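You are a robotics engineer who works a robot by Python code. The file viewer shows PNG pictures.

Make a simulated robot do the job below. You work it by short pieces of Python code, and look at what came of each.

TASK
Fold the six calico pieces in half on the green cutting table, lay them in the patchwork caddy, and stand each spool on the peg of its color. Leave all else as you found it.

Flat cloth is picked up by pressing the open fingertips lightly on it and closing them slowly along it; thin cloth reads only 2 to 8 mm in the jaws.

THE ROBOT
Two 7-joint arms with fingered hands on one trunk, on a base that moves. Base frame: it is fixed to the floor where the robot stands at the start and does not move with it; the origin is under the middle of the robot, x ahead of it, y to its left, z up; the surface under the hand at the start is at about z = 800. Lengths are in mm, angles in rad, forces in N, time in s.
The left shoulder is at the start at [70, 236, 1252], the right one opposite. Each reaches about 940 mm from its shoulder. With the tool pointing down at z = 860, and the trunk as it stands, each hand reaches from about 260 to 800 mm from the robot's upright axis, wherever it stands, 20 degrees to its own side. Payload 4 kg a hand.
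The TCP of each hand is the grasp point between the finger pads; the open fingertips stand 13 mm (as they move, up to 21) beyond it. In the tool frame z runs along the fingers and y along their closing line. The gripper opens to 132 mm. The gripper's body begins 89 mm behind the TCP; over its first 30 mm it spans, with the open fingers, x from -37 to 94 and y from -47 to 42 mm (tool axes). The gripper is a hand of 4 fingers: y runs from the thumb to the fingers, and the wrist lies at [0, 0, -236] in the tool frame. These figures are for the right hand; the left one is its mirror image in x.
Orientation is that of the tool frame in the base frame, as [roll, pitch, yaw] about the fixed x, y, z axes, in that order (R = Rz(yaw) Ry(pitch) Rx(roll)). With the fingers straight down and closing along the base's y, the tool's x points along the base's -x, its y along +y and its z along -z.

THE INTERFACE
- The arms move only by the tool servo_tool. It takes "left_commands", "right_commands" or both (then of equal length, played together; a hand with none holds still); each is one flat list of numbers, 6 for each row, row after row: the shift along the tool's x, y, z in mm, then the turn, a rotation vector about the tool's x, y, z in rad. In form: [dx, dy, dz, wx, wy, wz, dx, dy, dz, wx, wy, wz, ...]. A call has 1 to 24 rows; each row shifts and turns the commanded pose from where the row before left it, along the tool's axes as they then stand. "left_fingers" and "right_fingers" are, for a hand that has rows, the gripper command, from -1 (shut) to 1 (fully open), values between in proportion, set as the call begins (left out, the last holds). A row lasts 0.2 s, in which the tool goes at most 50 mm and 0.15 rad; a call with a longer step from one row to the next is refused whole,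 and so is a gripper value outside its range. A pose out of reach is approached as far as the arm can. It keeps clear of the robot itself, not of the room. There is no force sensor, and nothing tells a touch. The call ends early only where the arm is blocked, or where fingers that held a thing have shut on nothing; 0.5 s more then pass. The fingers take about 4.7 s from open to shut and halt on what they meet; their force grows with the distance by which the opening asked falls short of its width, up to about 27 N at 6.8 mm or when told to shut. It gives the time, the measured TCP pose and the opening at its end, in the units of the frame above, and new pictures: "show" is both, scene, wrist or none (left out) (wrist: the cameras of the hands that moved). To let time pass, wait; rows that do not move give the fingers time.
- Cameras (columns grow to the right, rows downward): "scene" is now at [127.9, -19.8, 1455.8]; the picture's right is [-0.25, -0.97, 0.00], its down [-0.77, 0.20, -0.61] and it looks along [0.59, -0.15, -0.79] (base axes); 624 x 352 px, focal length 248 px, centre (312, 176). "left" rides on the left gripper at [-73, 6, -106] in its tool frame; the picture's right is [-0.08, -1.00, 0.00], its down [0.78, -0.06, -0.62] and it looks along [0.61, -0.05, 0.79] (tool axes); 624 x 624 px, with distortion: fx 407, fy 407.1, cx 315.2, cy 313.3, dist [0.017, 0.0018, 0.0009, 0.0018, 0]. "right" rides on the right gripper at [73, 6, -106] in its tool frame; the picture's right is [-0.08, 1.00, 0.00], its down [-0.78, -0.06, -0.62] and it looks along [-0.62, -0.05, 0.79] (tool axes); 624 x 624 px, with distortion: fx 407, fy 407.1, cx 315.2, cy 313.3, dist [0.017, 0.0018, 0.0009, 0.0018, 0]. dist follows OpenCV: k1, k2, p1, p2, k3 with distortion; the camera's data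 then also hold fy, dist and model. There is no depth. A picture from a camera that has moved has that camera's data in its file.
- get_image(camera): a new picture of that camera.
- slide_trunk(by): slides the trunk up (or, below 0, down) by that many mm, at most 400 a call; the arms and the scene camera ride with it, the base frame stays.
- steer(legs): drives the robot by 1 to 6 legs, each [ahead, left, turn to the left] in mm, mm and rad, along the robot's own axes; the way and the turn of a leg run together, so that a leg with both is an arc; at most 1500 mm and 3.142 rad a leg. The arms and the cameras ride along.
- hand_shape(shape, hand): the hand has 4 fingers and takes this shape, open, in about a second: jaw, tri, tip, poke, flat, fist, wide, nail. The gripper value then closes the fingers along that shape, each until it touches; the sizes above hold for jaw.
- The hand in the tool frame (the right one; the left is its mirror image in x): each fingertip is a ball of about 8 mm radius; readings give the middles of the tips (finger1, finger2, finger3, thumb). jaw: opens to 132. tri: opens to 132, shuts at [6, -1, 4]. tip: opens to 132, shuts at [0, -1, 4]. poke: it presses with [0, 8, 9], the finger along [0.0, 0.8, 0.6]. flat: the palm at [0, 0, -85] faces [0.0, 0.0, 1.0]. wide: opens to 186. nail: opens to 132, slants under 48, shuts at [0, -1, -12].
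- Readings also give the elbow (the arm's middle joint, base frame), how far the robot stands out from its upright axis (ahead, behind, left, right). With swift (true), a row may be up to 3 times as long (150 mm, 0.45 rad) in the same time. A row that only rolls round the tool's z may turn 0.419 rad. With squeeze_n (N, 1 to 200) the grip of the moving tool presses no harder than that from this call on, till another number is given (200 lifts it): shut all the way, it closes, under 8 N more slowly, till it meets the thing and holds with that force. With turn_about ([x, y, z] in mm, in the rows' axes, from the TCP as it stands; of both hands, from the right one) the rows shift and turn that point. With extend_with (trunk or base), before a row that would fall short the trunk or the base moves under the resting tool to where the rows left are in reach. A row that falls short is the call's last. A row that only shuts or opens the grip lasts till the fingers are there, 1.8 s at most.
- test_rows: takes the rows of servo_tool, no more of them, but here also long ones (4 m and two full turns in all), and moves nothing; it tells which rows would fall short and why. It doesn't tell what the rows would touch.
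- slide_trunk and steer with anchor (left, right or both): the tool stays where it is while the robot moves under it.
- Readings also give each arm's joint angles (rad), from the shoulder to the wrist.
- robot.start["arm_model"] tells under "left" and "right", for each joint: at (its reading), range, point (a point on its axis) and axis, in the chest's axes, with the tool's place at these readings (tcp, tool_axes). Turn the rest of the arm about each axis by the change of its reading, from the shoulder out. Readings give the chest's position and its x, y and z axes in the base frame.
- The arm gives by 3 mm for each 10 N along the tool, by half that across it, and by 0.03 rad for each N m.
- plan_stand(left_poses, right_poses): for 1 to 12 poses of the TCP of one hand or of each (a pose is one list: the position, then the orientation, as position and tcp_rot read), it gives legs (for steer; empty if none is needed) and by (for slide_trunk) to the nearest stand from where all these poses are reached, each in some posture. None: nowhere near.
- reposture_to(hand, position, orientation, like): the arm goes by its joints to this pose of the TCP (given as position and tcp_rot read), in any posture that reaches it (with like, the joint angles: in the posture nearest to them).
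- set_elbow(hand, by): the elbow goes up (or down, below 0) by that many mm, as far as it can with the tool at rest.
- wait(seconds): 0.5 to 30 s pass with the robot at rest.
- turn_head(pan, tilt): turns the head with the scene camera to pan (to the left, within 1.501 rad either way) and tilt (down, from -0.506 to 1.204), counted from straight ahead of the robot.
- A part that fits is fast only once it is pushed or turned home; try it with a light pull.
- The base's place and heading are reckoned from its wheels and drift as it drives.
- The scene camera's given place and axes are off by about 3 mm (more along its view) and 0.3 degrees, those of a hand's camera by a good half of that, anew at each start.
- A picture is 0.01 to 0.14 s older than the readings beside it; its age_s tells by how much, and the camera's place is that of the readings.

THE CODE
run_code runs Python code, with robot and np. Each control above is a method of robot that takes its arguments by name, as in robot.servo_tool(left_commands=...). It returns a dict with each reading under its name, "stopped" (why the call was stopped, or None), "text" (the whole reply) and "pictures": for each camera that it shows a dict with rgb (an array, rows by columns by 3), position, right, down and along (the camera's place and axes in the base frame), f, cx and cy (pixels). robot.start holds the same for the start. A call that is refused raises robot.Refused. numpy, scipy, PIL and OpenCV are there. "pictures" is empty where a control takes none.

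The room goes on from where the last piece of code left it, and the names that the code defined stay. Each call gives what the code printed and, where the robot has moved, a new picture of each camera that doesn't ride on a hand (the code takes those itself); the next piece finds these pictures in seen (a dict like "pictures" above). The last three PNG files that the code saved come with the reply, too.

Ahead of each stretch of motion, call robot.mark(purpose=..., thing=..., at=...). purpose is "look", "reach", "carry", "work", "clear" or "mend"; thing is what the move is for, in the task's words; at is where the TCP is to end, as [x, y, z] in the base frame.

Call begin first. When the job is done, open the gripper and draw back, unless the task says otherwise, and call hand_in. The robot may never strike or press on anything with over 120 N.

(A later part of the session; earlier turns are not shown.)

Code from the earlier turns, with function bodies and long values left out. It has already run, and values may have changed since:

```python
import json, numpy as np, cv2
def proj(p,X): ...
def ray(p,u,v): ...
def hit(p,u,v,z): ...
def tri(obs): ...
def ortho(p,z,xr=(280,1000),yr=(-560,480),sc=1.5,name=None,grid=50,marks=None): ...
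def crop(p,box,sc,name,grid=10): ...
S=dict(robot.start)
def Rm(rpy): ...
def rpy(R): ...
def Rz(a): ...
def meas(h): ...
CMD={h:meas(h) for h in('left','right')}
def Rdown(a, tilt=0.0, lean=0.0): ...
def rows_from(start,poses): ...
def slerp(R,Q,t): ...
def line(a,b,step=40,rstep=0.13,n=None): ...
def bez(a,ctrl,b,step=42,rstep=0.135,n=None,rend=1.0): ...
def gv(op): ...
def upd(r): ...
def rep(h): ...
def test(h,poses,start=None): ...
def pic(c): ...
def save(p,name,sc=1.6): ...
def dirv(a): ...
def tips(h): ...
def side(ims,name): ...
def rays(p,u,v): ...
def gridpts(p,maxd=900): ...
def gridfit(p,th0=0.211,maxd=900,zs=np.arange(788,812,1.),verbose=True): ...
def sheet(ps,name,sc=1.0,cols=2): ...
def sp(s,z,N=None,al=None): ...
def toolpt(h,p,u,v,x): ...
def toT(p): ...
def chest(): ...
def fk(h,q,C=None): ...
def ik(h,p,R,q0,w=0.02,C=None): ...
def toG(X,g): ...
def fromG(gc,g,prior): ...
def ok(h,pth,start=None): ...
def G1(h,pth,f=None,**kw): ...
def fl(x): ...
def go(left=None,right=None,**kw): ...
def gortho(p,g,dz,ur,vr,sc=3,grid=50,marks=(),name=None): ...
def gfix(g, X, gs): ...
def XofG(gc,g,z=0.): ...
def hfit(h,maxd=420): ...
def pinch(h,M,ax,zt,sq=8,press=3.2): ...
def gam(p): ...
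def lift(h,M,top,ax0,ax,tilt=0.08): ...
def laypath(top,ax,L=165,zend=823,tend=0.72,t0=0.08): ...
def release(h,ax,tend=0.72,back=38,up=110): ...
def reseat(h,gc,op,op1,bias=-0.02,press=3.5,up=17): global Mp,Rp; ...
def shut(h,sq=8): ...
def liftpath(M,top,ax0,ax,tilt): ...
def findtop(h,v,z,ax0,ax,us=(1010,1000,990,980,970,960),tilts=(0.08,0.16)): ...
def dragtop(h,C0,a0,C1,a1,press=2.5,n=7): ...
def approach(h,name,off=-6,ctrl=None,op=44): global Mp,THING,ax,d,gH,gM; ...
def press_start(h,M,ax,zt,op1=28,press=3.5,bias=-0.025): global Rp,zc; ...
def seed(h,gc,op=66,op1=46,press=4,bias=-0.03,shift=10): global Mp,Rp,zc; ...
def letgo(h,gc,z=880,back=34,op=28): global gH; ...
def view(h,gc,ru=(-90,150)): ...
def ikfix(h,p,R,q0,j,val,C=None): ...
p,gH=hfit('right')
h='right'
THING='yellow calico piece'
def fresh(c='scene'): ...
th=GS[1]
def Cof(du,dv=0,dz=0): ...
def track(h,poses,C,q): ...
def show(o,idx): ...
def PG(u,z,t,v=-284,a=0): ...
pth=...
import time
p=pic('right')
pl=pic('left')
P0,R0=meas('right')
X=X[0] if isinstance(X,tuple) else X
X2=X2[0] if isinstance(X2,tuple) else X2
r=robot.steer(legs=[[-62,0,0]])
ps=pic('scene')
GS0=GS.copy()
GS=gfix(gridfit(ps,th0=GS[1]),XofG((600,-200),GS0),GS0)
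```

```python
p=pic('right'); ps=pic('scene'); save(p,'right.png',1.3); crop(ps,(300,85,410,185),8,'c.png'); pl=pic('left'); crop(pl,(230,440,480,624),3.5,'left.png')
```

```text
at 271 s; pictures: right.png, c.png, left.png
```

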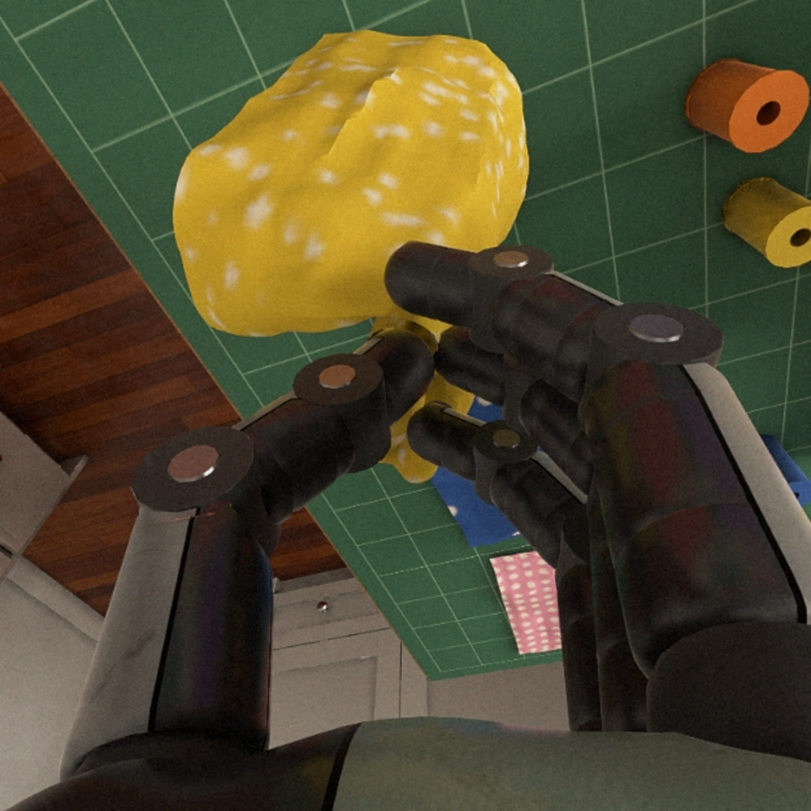

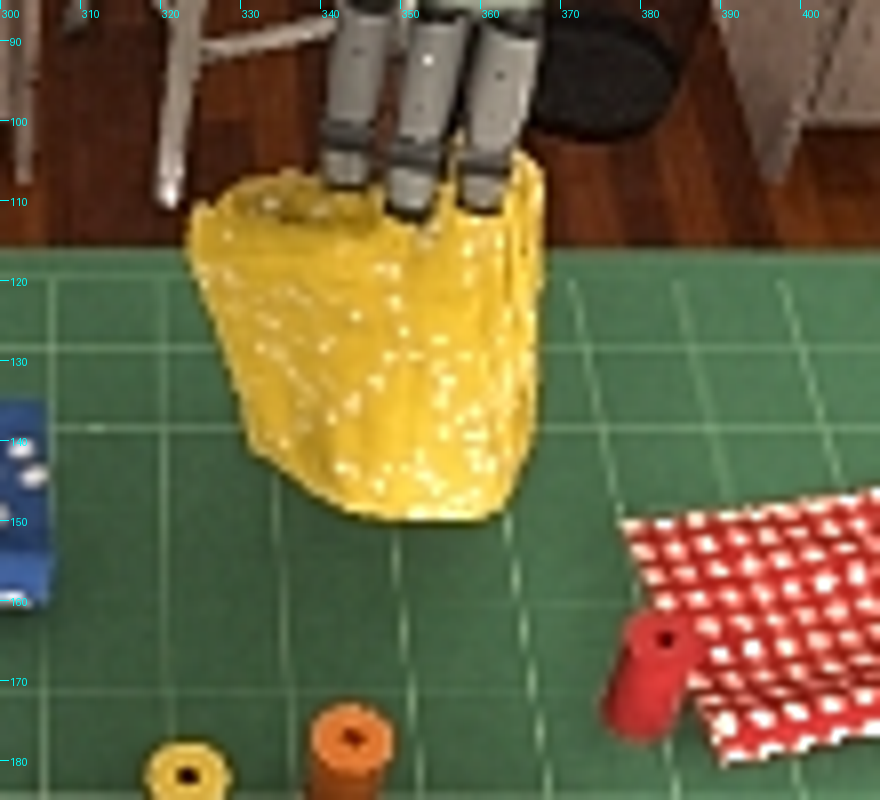

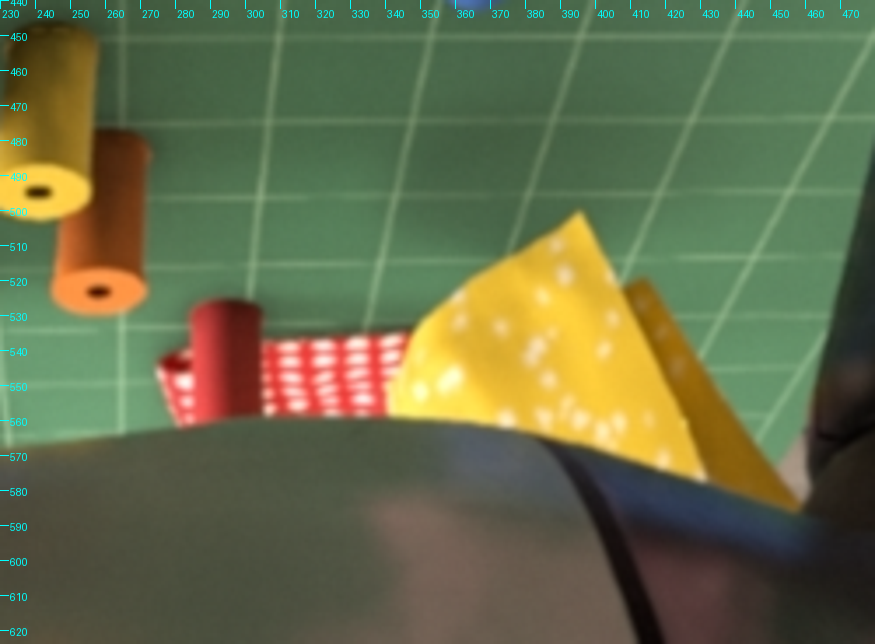

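```python
th=GS[1]
def PQ(g,u,v,z,a,t=0.,lean=0.): return (XofG((u,v),g,z),Rdown(g[1]+a,t,lean))
B=PQ(GS,545,-440,1005,-2.05)
pth=bez(CMD['right'],[XofG((893,-288),GS,1065),XofG((700,-400),GS,1062),XofG((548,-445),GS,1062)],B,step=34,rstep=0.13)
print(len(pth)); print([ (toG(a,GS).round().tolist(),round(a[2])) for a,_ in pth])
lay=[PQ(GS,545,v,z,a,t) for v,z,a,t in[(-425,980,-2.05,0),(-400,967,-2.05,0),(-375,968,-2.03,0),(-350,968,-2.0,0.02),(-322,962,-1.95,0.05),(-296,950,-1.9,0.09),(-273,932,-1.84,0.14),(-254,910,-1.78,0.2),(-236,888,-1.72,0.25),(-219,866,-1.68,0.3),(-205,847,-1.65,0.33),(-197,835,-1.63,0.35)]]
o=track('right',pth+lay,chest(),np.array(S['right_joint angles'])); show(o,[0,4,8,len(pth)-1,len(pth)+3,len(pth)+7,len(pth)+11])
print(test('right',pth)); print(test('right',pth[1::2]+[B]+lay[1::2]))
```

```text
14
[([878.0, -294.0], 1019), ([855.0, -307.0], 1033), ([830.0, -321.0], 1042), ([804.0, -334.0], 1048), ([778.0, -348.0], 1051), ([751.0, -361.0], 1054), ([724.0, -373.0], 1055), ([697.0, -386.0], 1055), ([669.0, -398.0], 1054), ([642.0, -409.0], 1052), ([614.0, -420.0], 1048), ([586.0, -429.0], 1041), ([560.0, -438.0], 1029), ([545.0, -440.0], 1005)]
   0 [ 1.89  0.01 -2.23  0.74 -1.36  0.68 -0.46] 0.0 0.0 elbow [ 596. -384.] 1341
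   4 [ 2.01  0.46 -1.95  1.47 -1.44  0.41  0.3 ] 0.0 0.0 elbow [ 558. -533.] 1380
   8 [ 2.11  0.77 -1.91  1.98 -1.47  0.36  1.01] 0.0 0.0 elbow [ 497. -626.] 1380
   13 [ 2.14  1.08 -1.96  2.46 -1.44  0.26  1.83] 0.0 0.0 elbow [ 426. -698.] 1344
   17 [ 1.99  0.74 -1.93  2.43 -1.31  0.16  2.09] 0.0 0.0 elbow [ 517. -617.] 1354
   21 [ 1.84  0.21 -1.96  2.15 -1.32  0.14  2.09] 0.0 0.0 elbow [ 596. -450.] 1332
   25 [ 1.69 -0.15 -2.08  1.82 -1.35  0.13  1.97] 0.0 0.0 elbow [ 598. -328.] 1277
every row is in reach
right fingertips at the last pose, as now bent (base frame): [[617.0, -275.0, 1001.0], [642.0, -271.0, 998.0], [662.0, -286.0, 1000.0], [638.0, -288.0, 1002.0]]
every row is in reach
right fingertips at the last pose, as now bent (base frame): [[561.0, -49.0, 832.0], [583.0, -37.0, 825.0], [607.0, -40.0, 830.0], [585.0, -51.0, 835.0]]
at 271 s; pictures: scene
```

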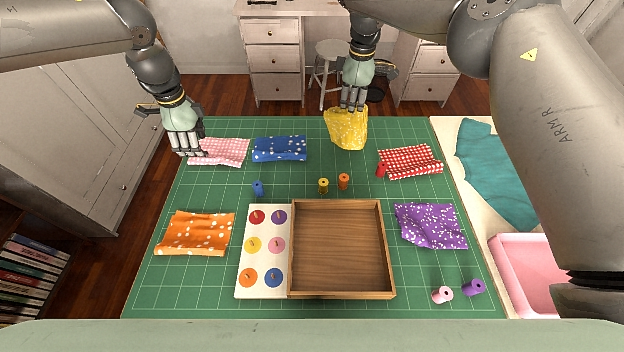

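```python
B=PQ(GS,548,-420,990,-2.05)
pth=bez(CMD['right'],[XofG((893,-288),GS,1048),XofG((720,-370),GS,1040),XofG((560,-430),GS,1020)],B,step=34,rstep=0.13)
print([ (toG(a,GS).round().tolist(),round(a[2])) for a,_ in pth])
o=track('right',pth,chest(),np.array(S['right_joint angles'])); show(o,[0,4,8,len(pth)-1])
robot.mark(purpose='carry',thing=THING,at=fl(XofG((545,-197),GS,832)))
G1('right',pth)
time.sleep(0.5)
p=pic('right'); ps=pic('scene'); save(p,'right.png',1.3); save(ps,'s.png',2)
```

```text
[([876.0, -294.0], 1015), ([852.0, -305.0], 1024), ([827.0, -317.0], 1029), ([802.0, -328.0], 1031), ([776.0, -340.0], 1032), ([751.0, -351.0], 1032), ([725.0, -362.0], 1031), ([699.0, -372.0], 1029), ([673.0, -382.0], 1027), ([648.0, -392.0], 1023), ([622.0, -402.0], 1019), ([596.0, -411.0], 1013), ([570.0, -418.0], 1005), ([548.0, -420.0], 990)]
   0 [ 1.89  0.03 -2.21  0.78 -1.35  0.66 -0.44] 0.0 0.0 elbow [ 596. -390.] 1341
   4 [ 1.98  0.45 -1.94  1.48 -1.42  0.38  0.33] 0.0 0.0 elbow [ 563. -531.] 1370
   8 [ 2.    0.75 -1.85  1.97 -1.46  0.29  1.04] 0.0 0.0 elbow [ 514. -619.] 1358
   13 [ 2.    1.02 -1.86  2.45 -1.45  0.2   1.89] 0.0 0.0 elbow [ 451. -686.] 1330
right t 274.1 pos [ 636.  -264.4  989. ] err [-0.2 -0.6 -1. ] roterr [-0.  0.  0.] open 0.0 stopped None
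   tips [[23.1, 1.9, 2.6], [0.3, 12.3, 6.5], [-23.0, 3.7, 3.8], [0.0, -5.0, 1.4]] q [2.239, 0.963, -2.14, 2.477, -1.286, 0.223, 1.918]
at 275 s; pictures: scene, right.png, s.png
```

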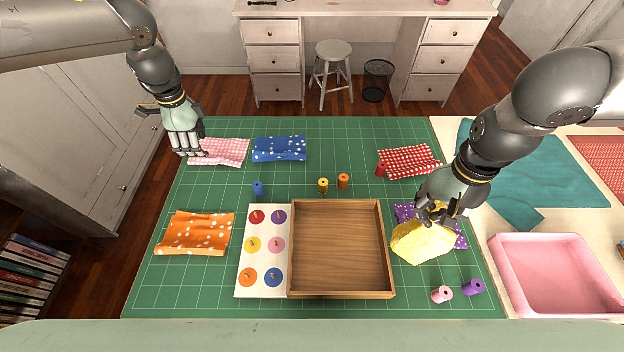

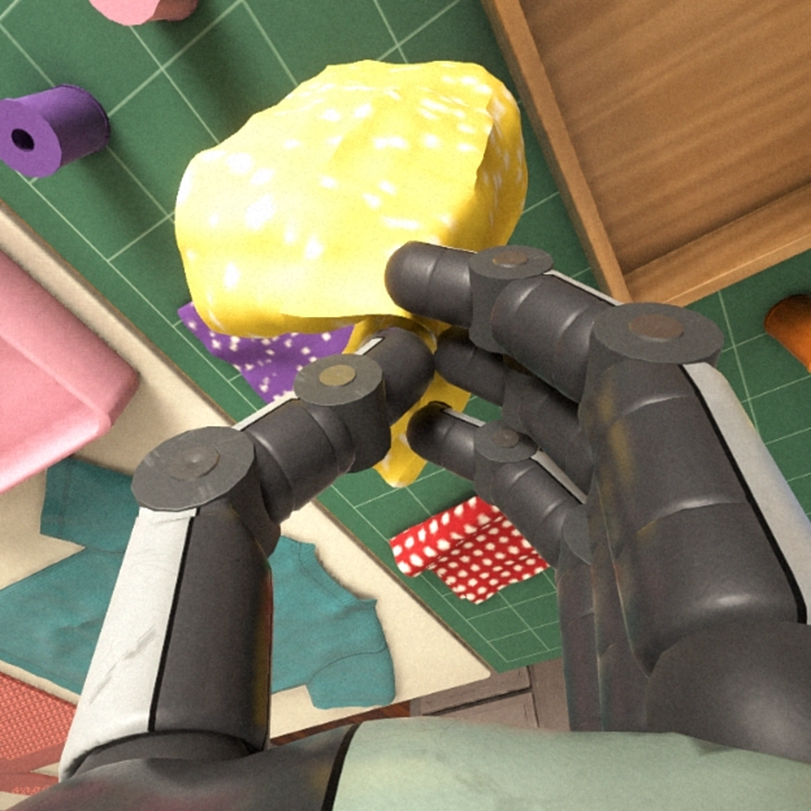

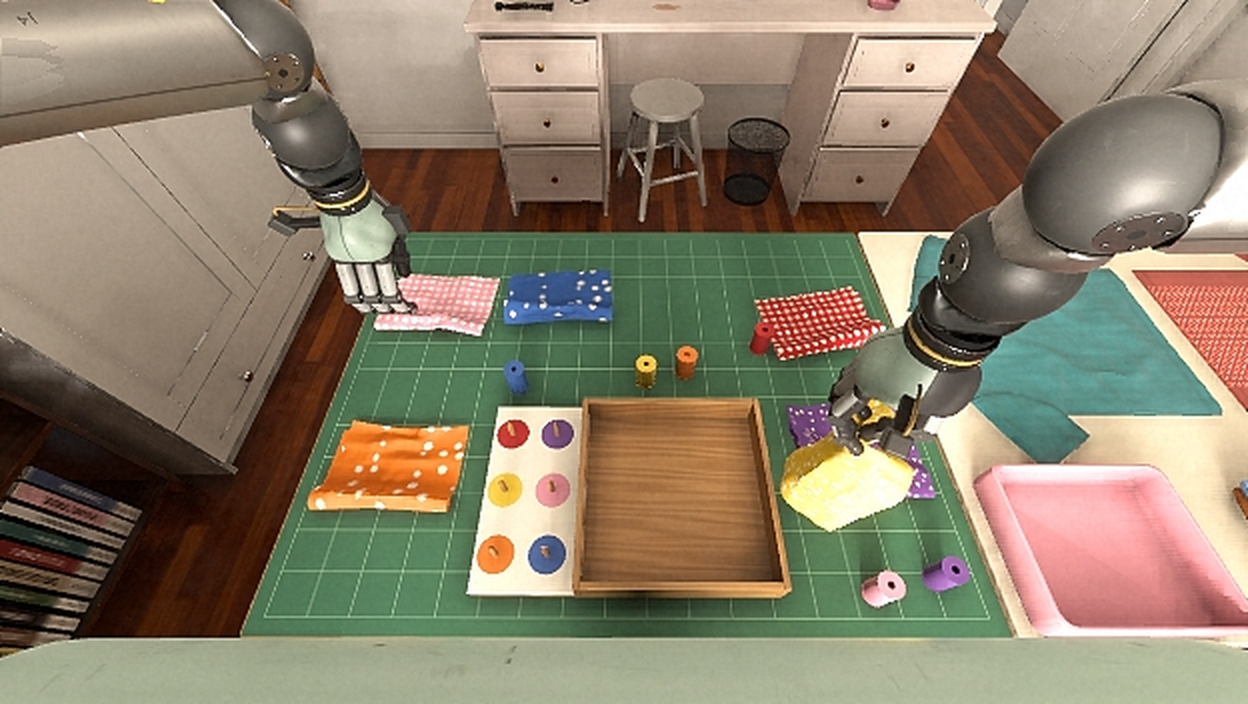

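```python
p,gR=hfit('right'); print(gR, toG(meas('right')[0],gR))
side([gortho(p,gR,55,(480,700),(-420,-240),4,grid=20),gortho(p,gR,7,(480,700),(-420,-240),4,grid=20)],'o1.png')
```

```text
n 2415 z,th,u0,v0 [798.9    0.22  15.44  26.42] med res 0.46
[798.9    0.22  15.44  26.42] [ 548.61 -421.7 ]
at 276 s; pictures: o1.png
```

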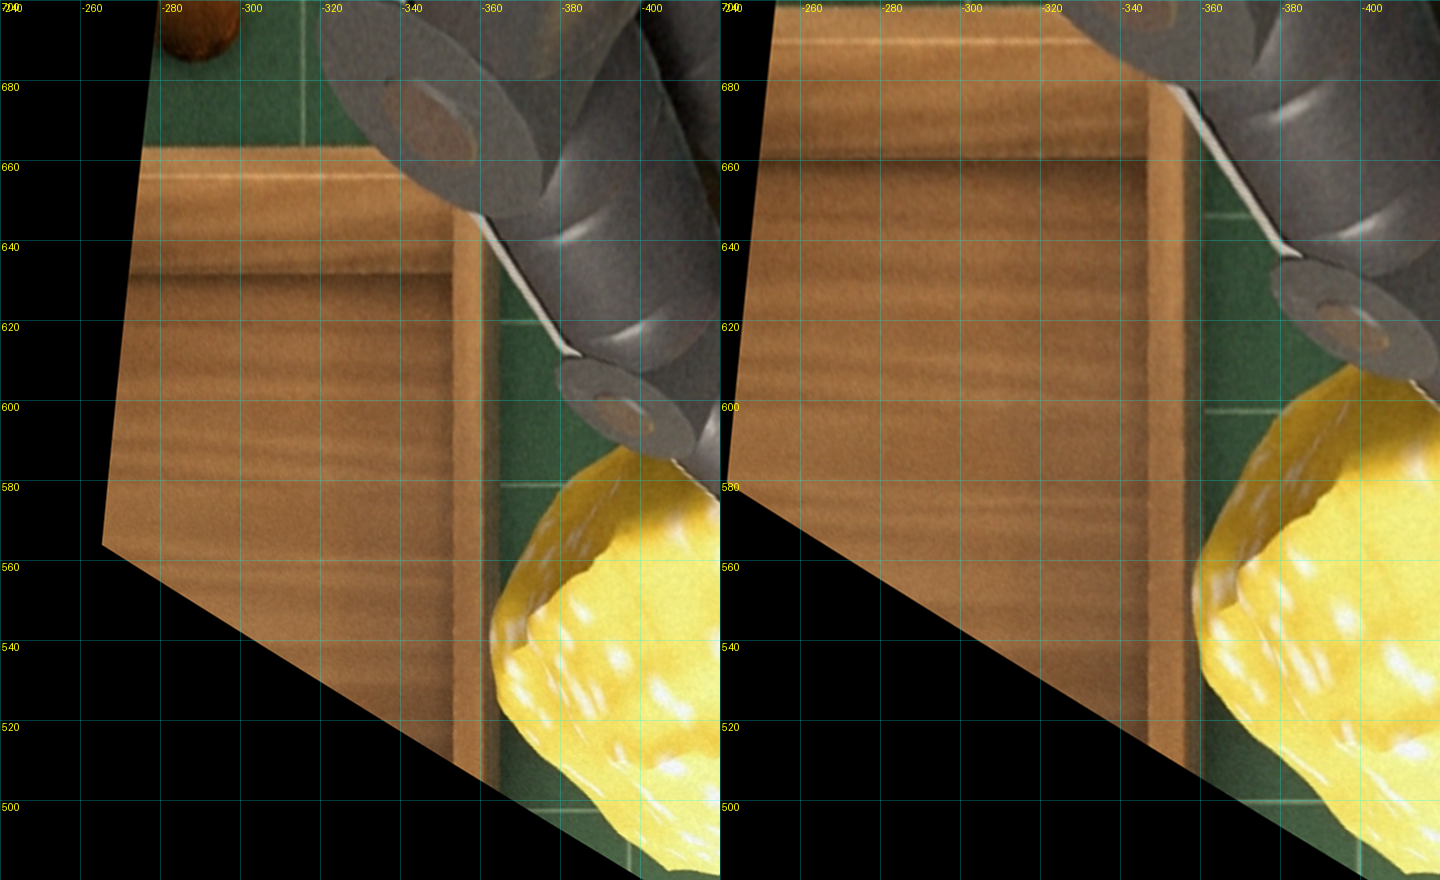

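```python
lay=[PQ(gR,546,v,z,a,t) for v,z,a,t in[(-421,975,-2.05,0),(-410,965,-2.05,0),(-390,964,-2.04,0),(-366,966,-2.02,0.0),(-341,965,-1.98,0.02),(-317,959,-1.93,0.05),(-295,947,-1.87,0.09),(-276,930,-1.8,0.14),(-262,912,-1.74,0.19)]]
G1('right',lay)
p=pic('right'); ps=pic('scene'); save(p,'right.png',1.3); crop(ps,(280,170,480,320),5,'c.png')
```

```text
right t 278.6 pos [ 598.7 -109.6  911.4] err [-0.3 -0.6 -0.6] roterr [ 0.  0. -0.] open 0.0 stopped None
   tips [[23.1, 1.9, 2.6], [0.3, 12.3, 6.5], [-23.0, 3.7, 3.8], [0.0, -5.0, 1.4]] q [1.95, 0.197, -2.061, 2.204, -1.189, 0.164, 2.1]
at 279 s; pictures: scene, right.png, c.png
```

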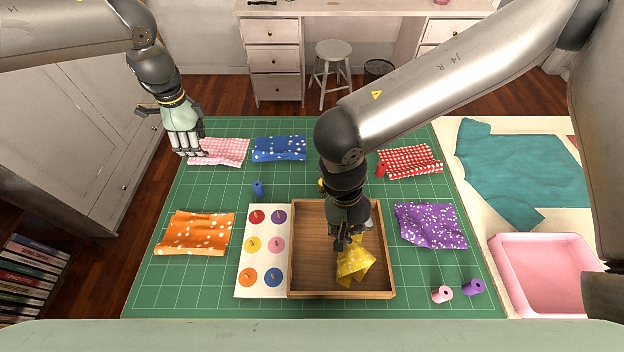

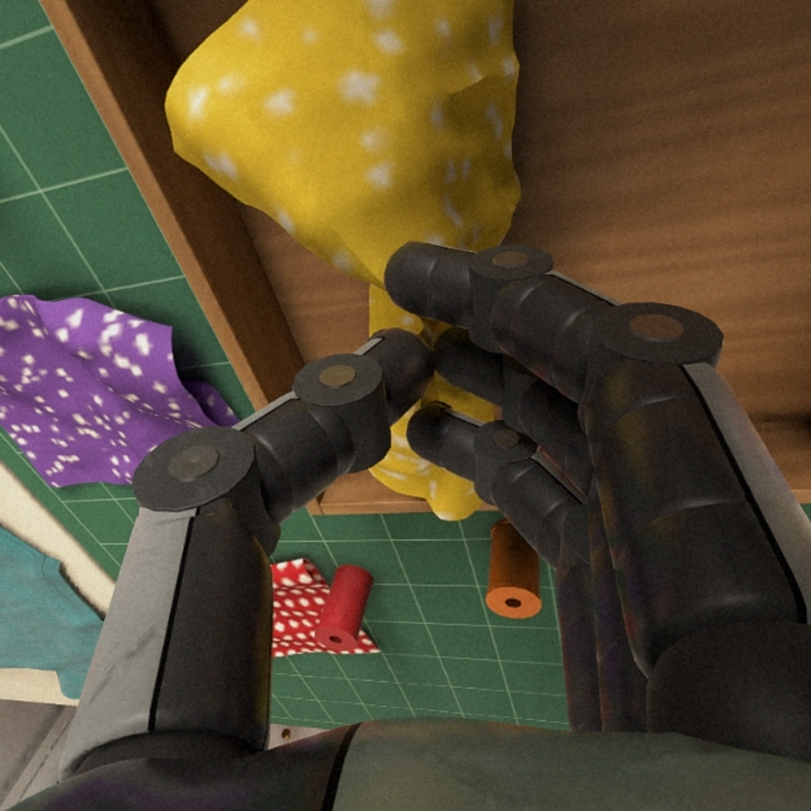

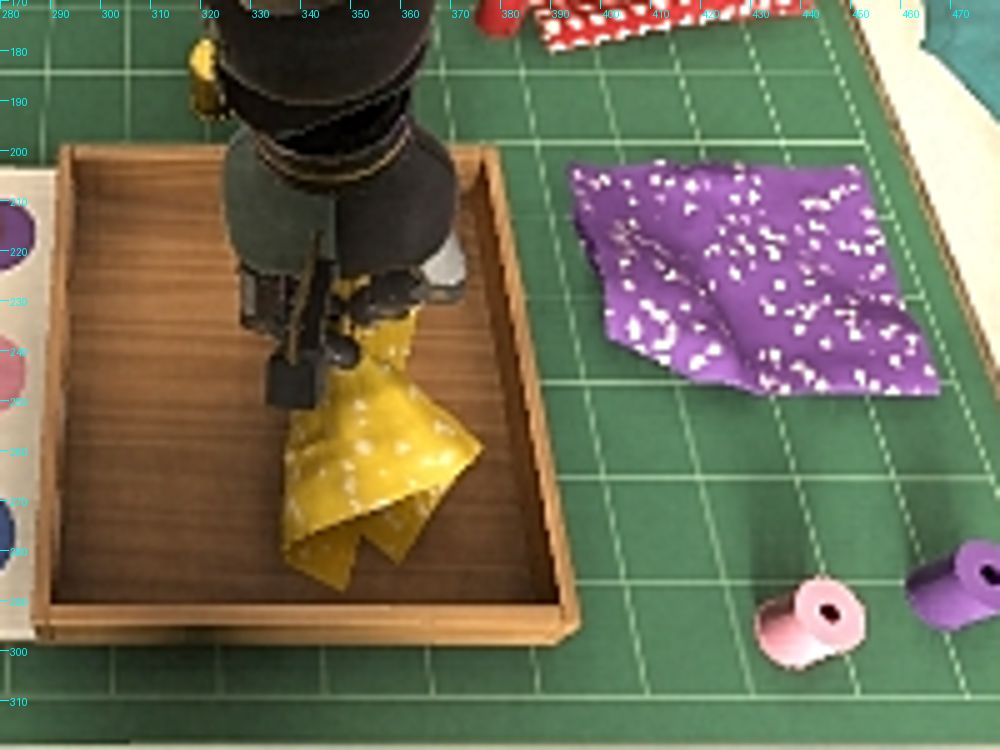

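```python
lay=[PQ(gR,548+k,v,z,a,t) for k,v,z,a,t in[(1,-246,903,-1.77,0.2),(2,-229,894,-1.8,0.2),(3,-212,884,-1.82,0.2),(4,-198,874,-1.83,0.2)]]
G1('right',lay)
p=pic('right'); ps=pic('scene'); save(p,'right.png',1.3); crop(ps,(270,170,420,320),6,'c.png')
```

```text
right t 280.9 pos [592.6 -43.7 873.7] err [ 1.5  1.5 -0.3] roterr [ 0. -0.  0.] open 0.0 stopped None
   tips [[23.1, 1.9, 2.6], [0.3, 12.3, 6.5], [-23.0, 3.7, 3.8], [0.0, -5.0, 1.4]] q [1.847, 0.0, -2.065, 1.981, -1.176, 0.176, 2.18]
at 281 s; pictures: scene, right.png, c.png
```

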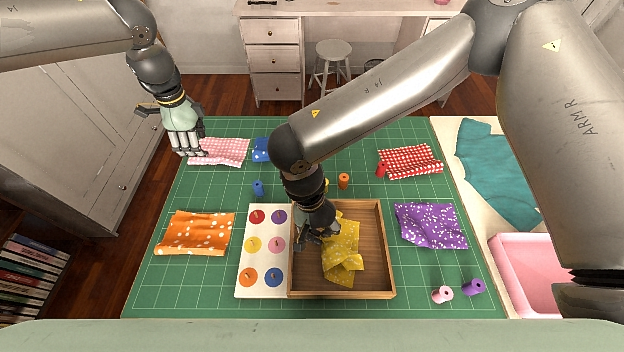

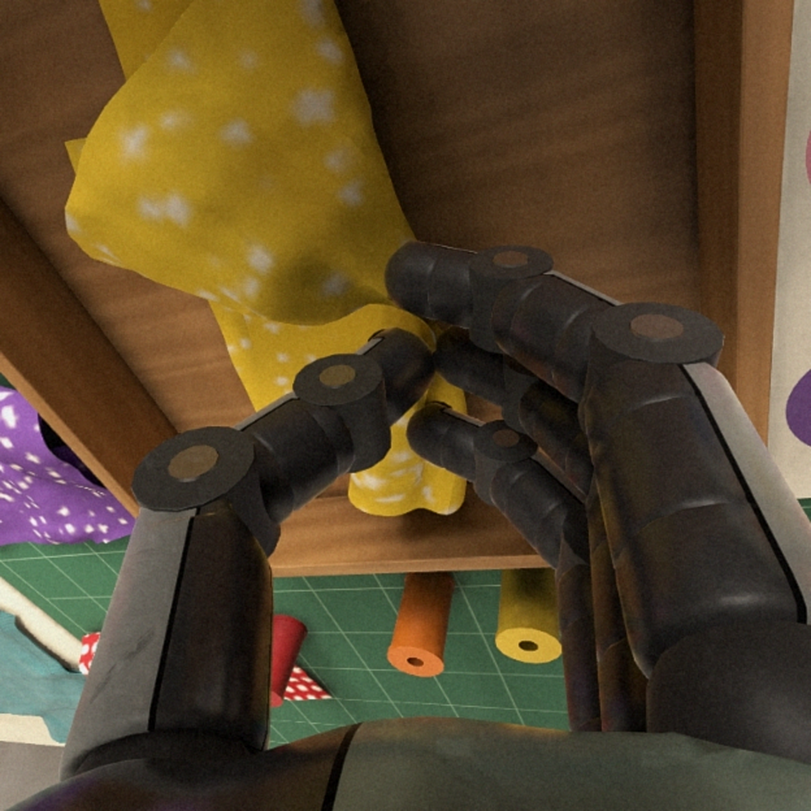

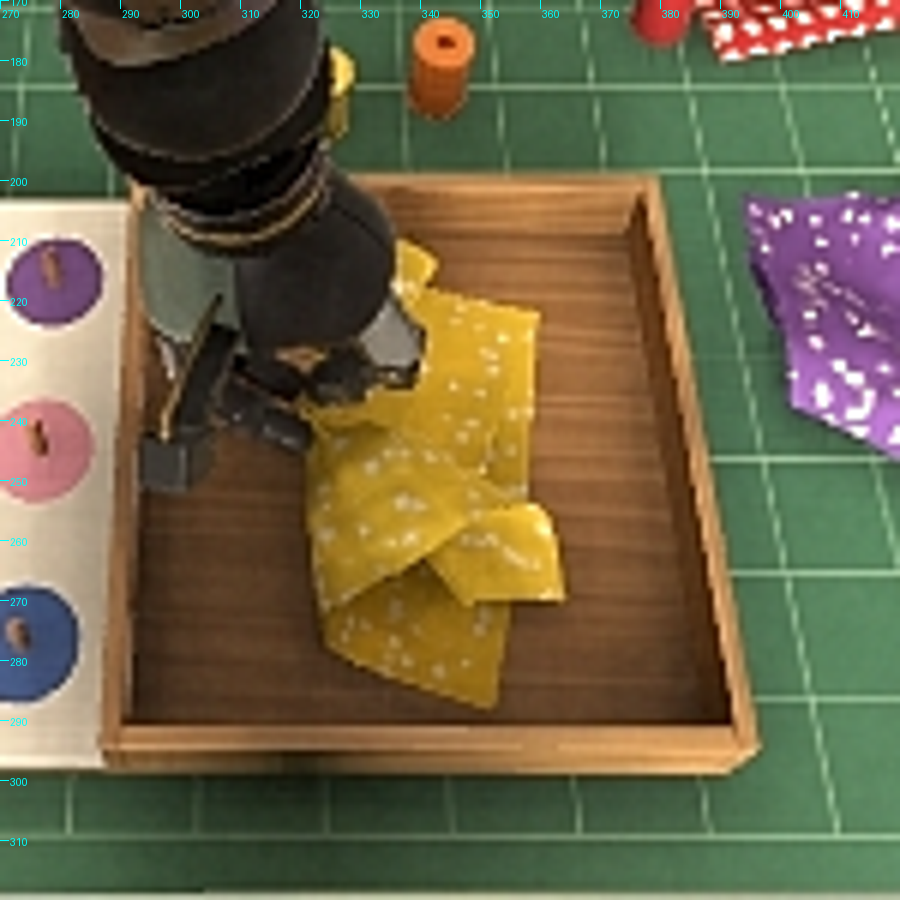

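```python
tg=[toG(t,gR) for t in tips('right')]
side([gortho(p,gR,17,(425,665),(-355,-115),3.4,grid=20,marks=tg),gortho(ps,GS,17,(425,665),(-355,-115),3.4,grid=20,marks=tg)],'o1.png')
```

```text
at 281 s; pictures: o1.png
```

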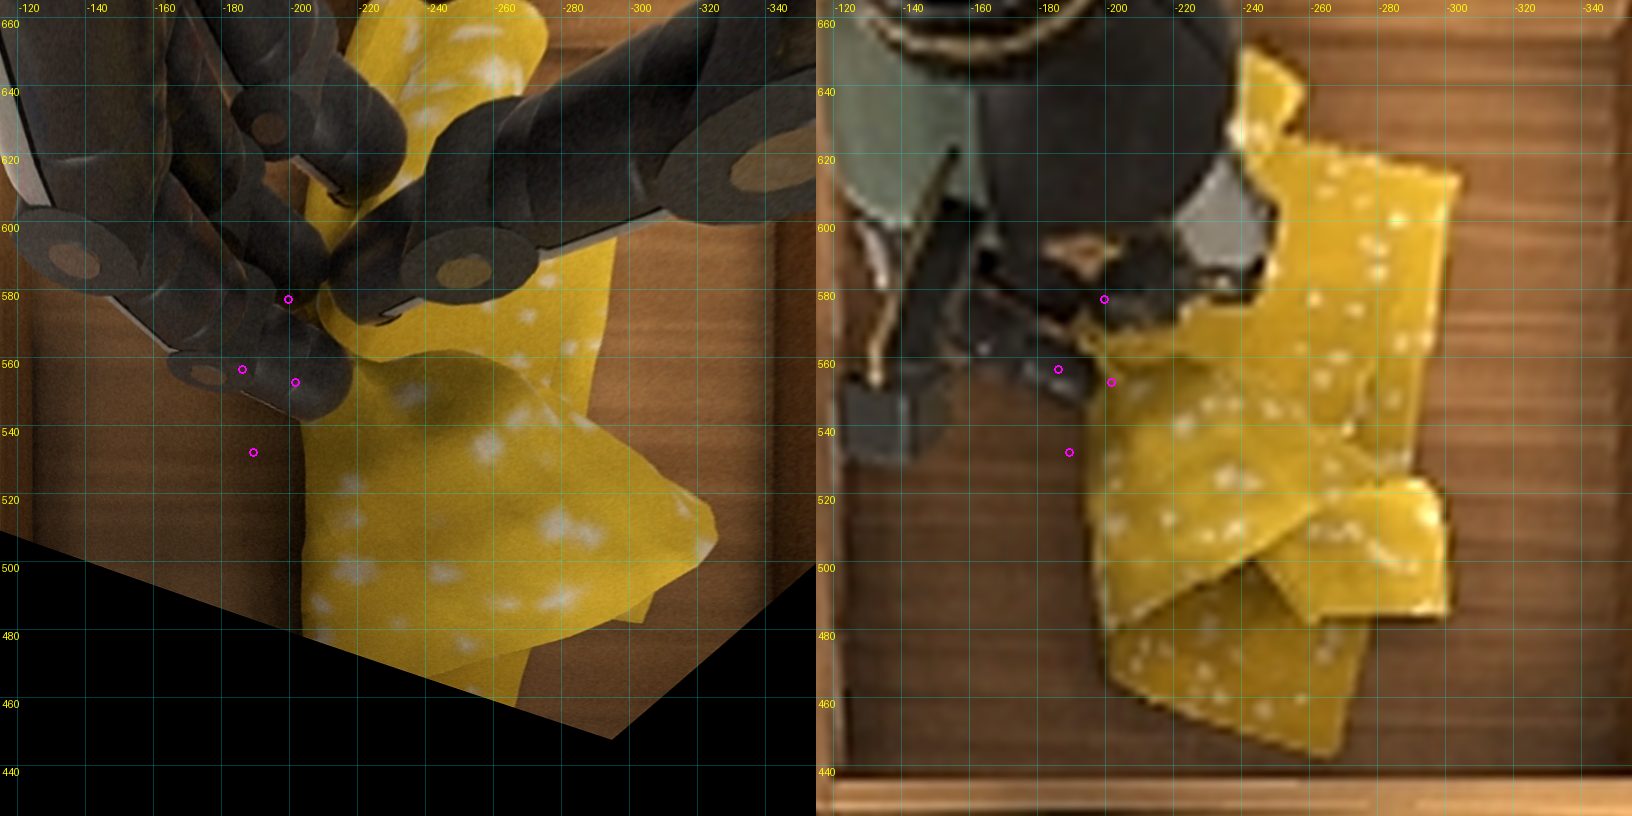

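```python
lay=[PQ(gR,u,v,z,a,t) for u,v,z,a,t in[(555,-187,866,-1.82,0.2),(557,-178,857,-1.8,0.2),(558,-174,850,-1.8,0.2)]]
G1('right',lay)
robot.mark(purpose='clear',thing=THING,at=fl(XofG((558,-176),gR,885)))
G1('right',[PQ(gR,558,-176,z,-1.8,0.2) for z in(852,855,862,872,885)],22)
p=pic('right'); ps=pic('scene'); save(p,'right.png',1.3); tg=[toG(t,gR) for t in tips('right')]
side([gortho(p,gR,17,(425,665),(-355,-115),3.4,grid=20,marks=tg),gortho(ps,GS,17,(425,665),(-355,-115),3.4,grid=20,marks=tg)],'o1.png')
```

```text
right t 282.1 pos [593.1 -19.6 849.9] err [ 1.3  0.9 -0.1] roterr [-0.  0. -0.] open 0.0 stopped None
   tips [[23.1, 1.9, 2.6], [0.3, 12.3, 6.5], [-23.0, 3.7, 3.8], [0.0, -5.0, 1.4]] q [1.792, -0.079, -2.089, 1.871, -1.168, 0.166, 2.135]
right t 283.5 pos [593.9 -21.4 885.4] err [1.7 1.1 0.4] roterr [ 0. -0. -0.] open 23.0 stopped None
   tips [[22.6, 19.2, 4.8], [-0.1, 19.1, 4.8], [-23.2, 18.6, 4.8], [0.1, -20.7, 3.1]] q [1.862, -0.051, -2.04, 1.922, -1.189, 0.223, 2.152]
at 284 s; pictures: scene, right.png, o1.png
```

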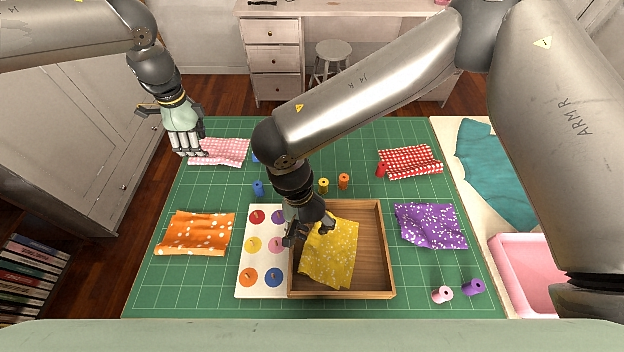

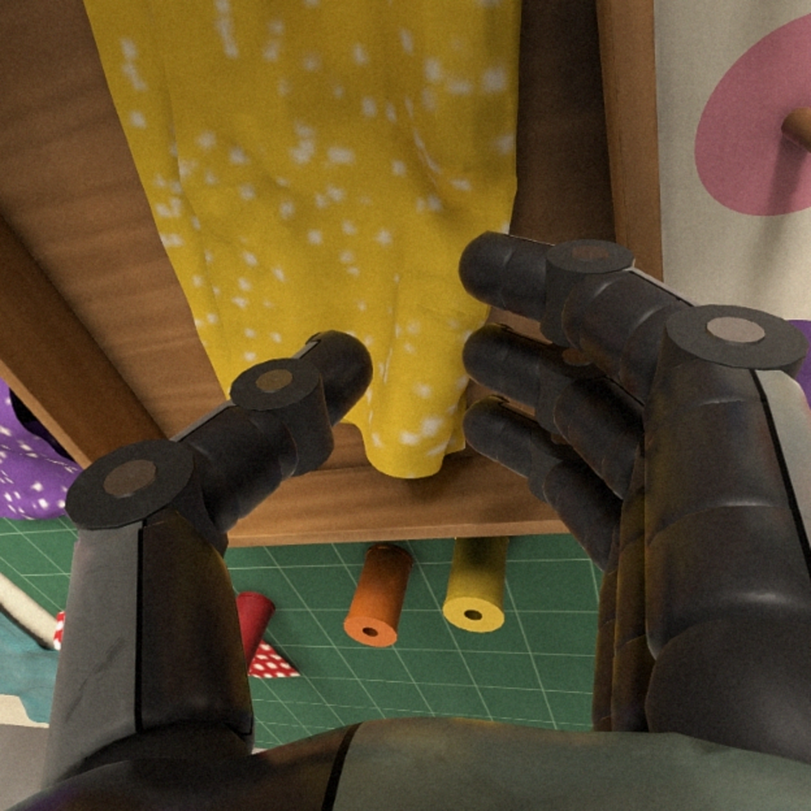

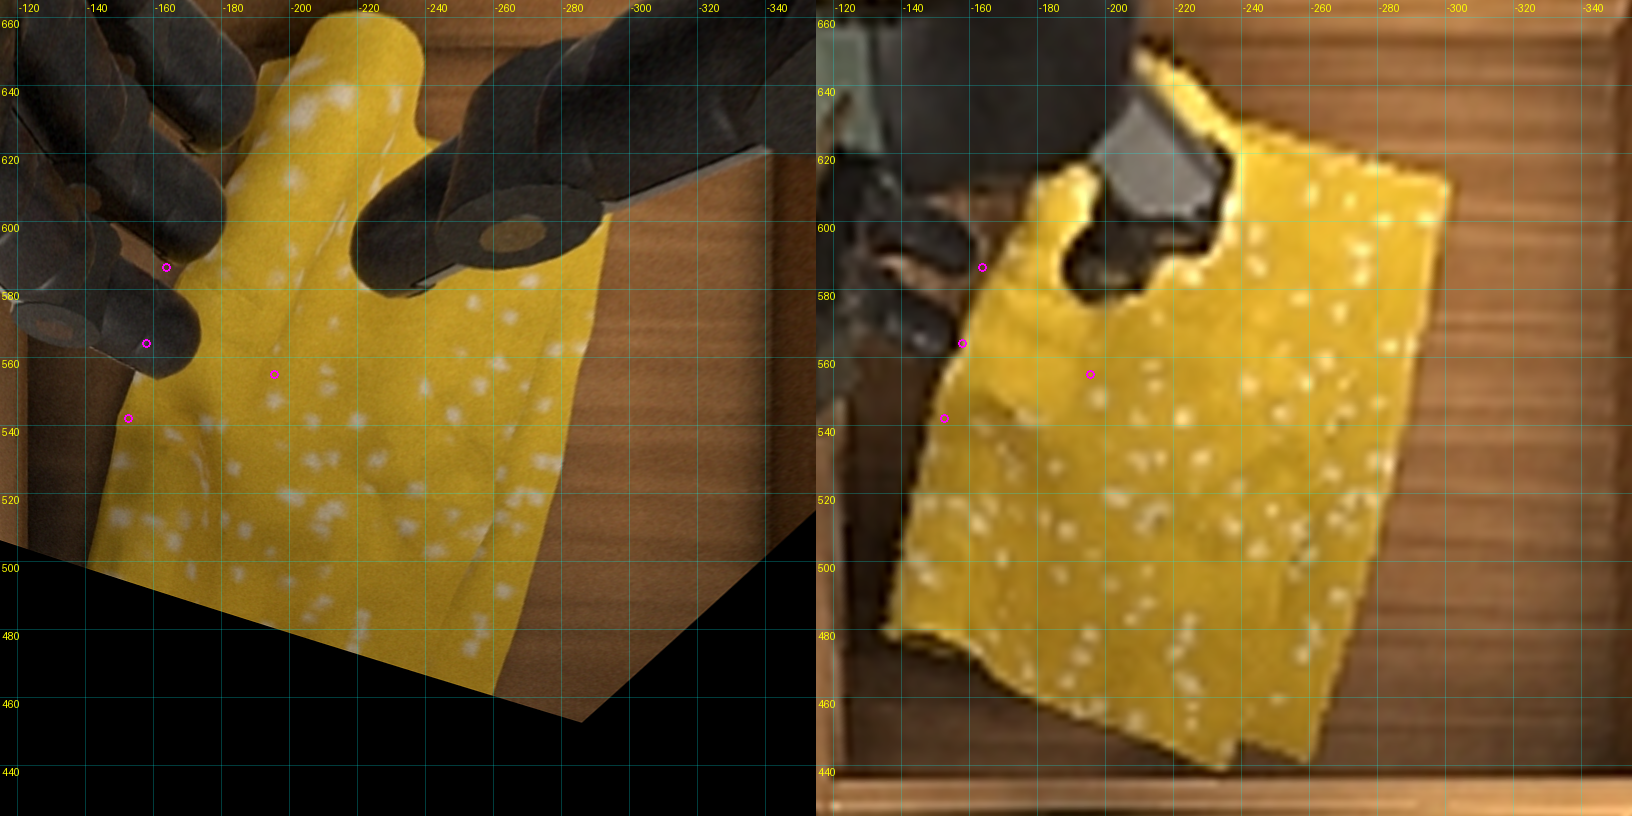

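```python
print(toG(p['position'],gR),p['position'][2])
side([gortho(p,gR,dz,(580,740),(-380,-140),3.4,grid=20) for dz in(10,55)],'o1.png')
print(gridfit(p,th0=gR[1],maxd=600,zs=np.arange(792,803,1.)))
```

```text
[ 494.57 -133.47] 988.1
n 2693 z,th,u0,v0 [801.15   0.22  12.65 -24.32] med res 0.69
[801.15   0.22  12.65 -24.32]
at 284 s; pictures: o1.png
```

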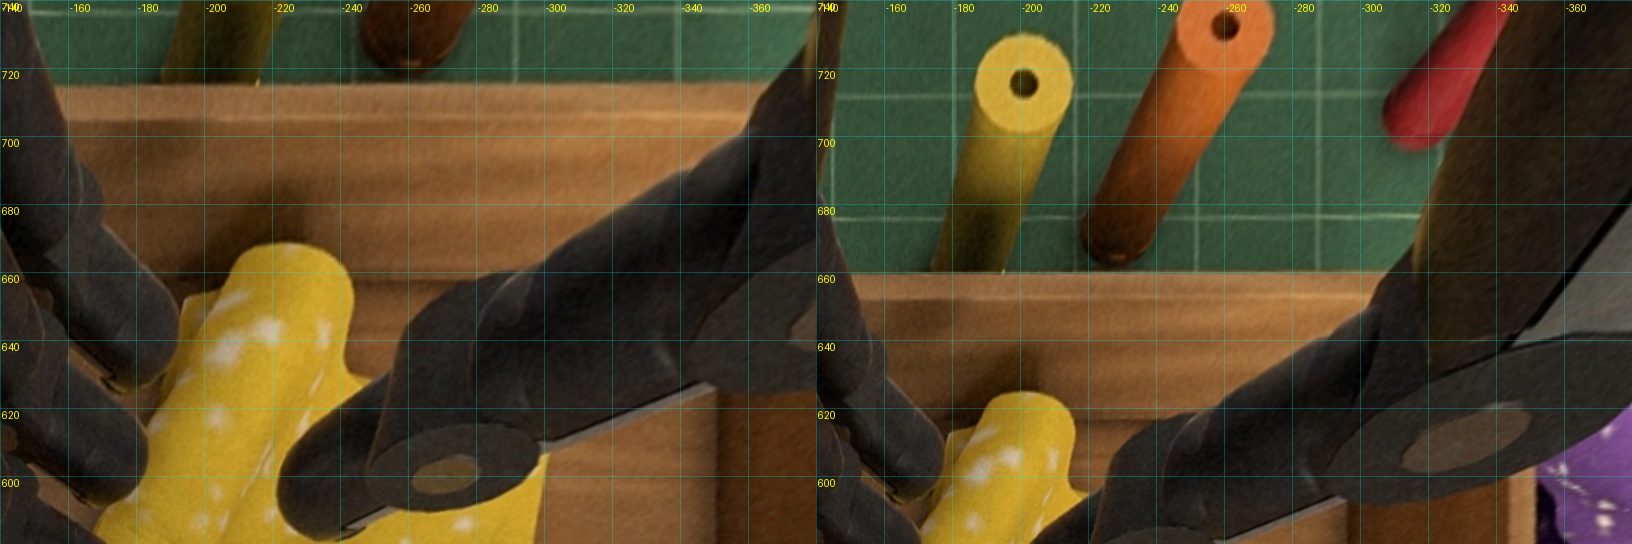

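```python
gF=gR.copy(); gF[0]=gR[0]+8.5
def fpose(g,C,a,z,t=0.2,off=17.5): return (XofG(C,g,z)+off*dirv(g[1]+a),Rdown(g[1]+a,t))
zz=gF[0]+21.0-2.5
C0=np.array([492.,-232]); C1=np.array([495.,-250]); a0,a1=-1.9,-1.8
robot.mark(purpose='work',thing=THING,at=fl(fpose(gF,C1,a1,zz)[0]))
A=fpose(gF,C0,a0,zz+14)
pth=bez(CMD['right'],[A[0]+[0,0,42]],A,n=4)+[fpose(gF,C0,a0,zz+5),fpose(gF,C0,a0,zz)]
pth+=[fpose(gF,C0+(C1-C0)*t,a0+(a1-a0)*t,zz) for t in(0.1,0.35,0.65,0.9,1)]
G1('right',pth)
def cview(h,g,dz=13):
    p=pic(h); ps=pic('scene'); save(p,h+'.png',1.3); tg=[toG(t,g) for t in tips(h)]
    side([gortho(p,g,dz,(420,670),(-365,-110),3.2,grid=20,marks=tg),gortho(ps,GS,dz,(420,670),(-365,-110),3.2,grid=20,marks=tg)],'o1.png'); return p,ps
p,ps=cview('right',gR)
```

```text
right t 286.2 pos [ 547.8 -124.6  826. ] err [1.4 1.2 0.1] roterr [ 0.  0. -0.] open 23.2 stopped None
   tips [[22.6, 19.2, 4.8], [-0.1, 19.1, 4.8], [-23.2, 18.6, 4.8], [0.1, -20.7, 3.1]] q [1.747, 0.093, -2.185, 2.213, -1.133, -0.068, 2.267]
at 286 s; pictures: scene, right.png, o1.png
```

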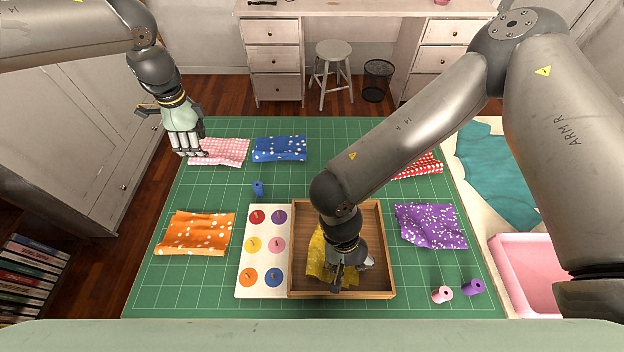

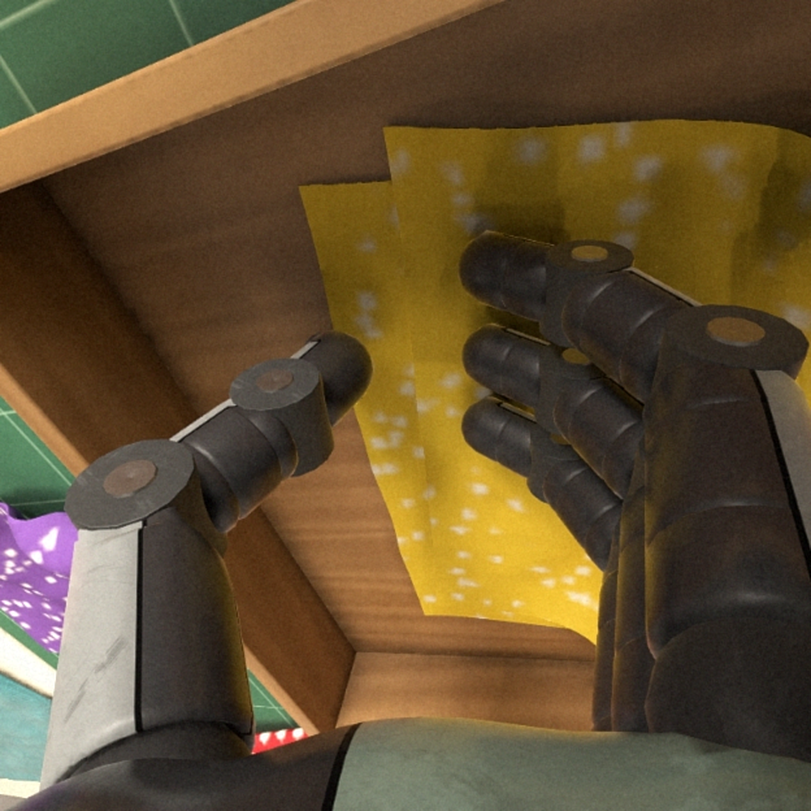

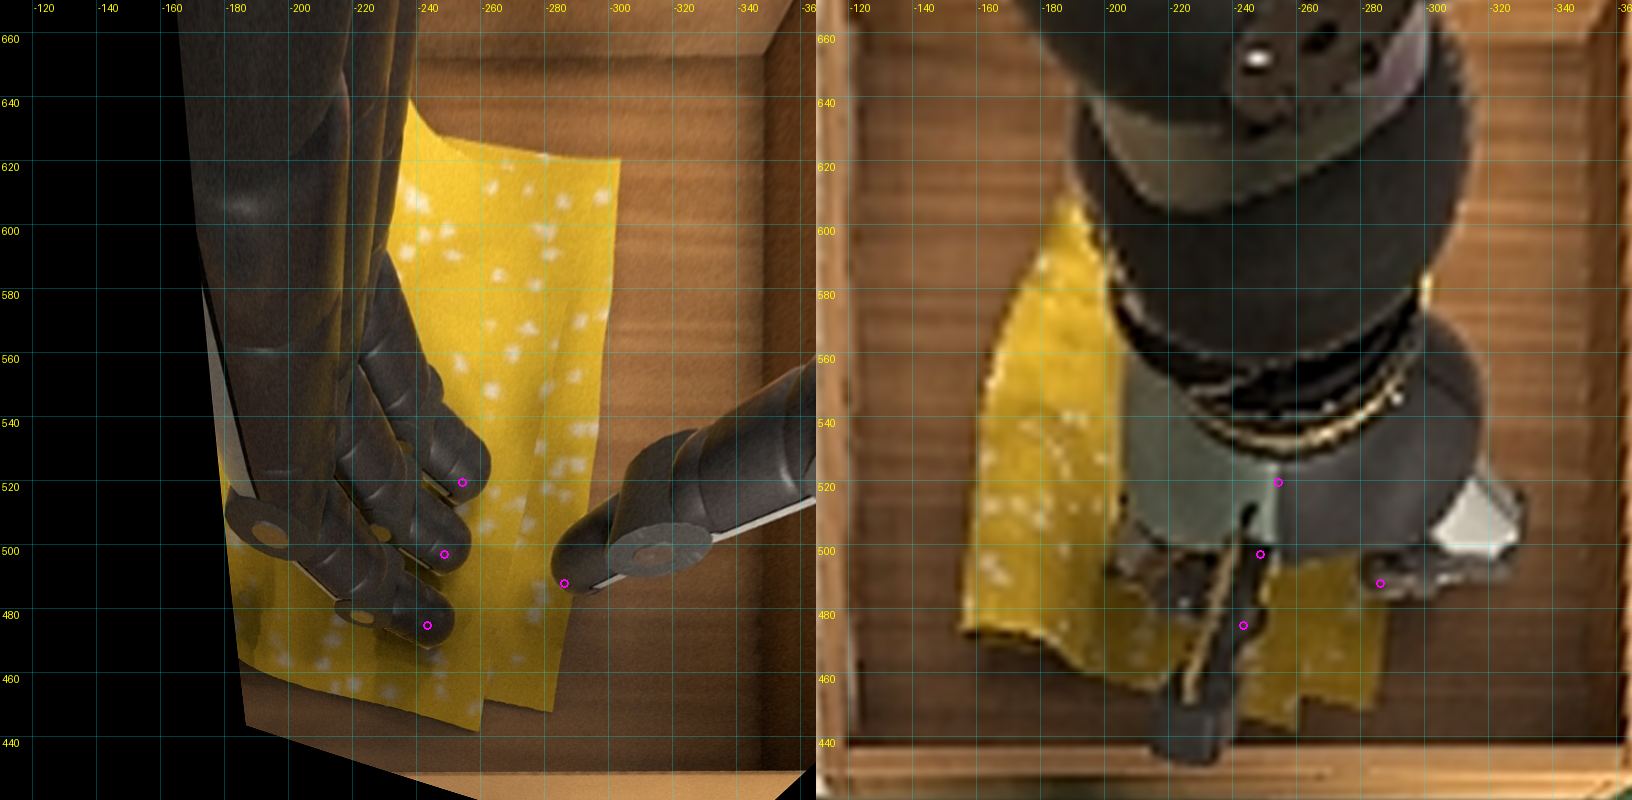

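```python
def fpose2(g,C,a,zcontact,t,yf=19.1):
    # pose whose middle fingertip's lowest point lies over C at height zcontact
    return (XofG(C,g,zcontact+yf*np.sin(t)+4.8*np.cos(t)+8)+(yf*np.cos(t)-4.8*np.sin(t))*dirv(g[1]+a),Rdown(g[1]+a,t))
Cn=toG(tips('right')[1],gR)-np.array([1.4,1.0]); zk=gF[0]+1.2
robot.mark(purpose='work',thing=THING,at=fl(fpose2(gF,Cn,-1.8,zk,-0.11)[0]))
G1('right',[fpose2(gF,Cn,-1.8,zk,t) for t in(0.12,0.02,-0.07,-0.11)],quiet=True)
Pn,Rn=CMD['right']; dd=dirv(gF[1]-1.8)
G1('right',[(Pn+s*dd,Rn) for s in(2,4,5,5)],14,squeeze_n=20)
p,ps=cview('right',gR)
```

```text
right t 288.8 pos [ 547.9 -130.7  821. ] err [1.2 1.9 1.7] roterr [ 0. -0. -0.] open 13.2 stopped None
   tips [[23.0, 15.1, 5.5], [-0.2, 15.1, 4.8], [-23.1, 15.8, 5.2], [0.2, -9.6, 0.9]] q [1.677, 0.442, -2.204, 2.382, -0.969, -0.396, 2.03]
at 289 s; pictures: scene, right.png, o1.png
```

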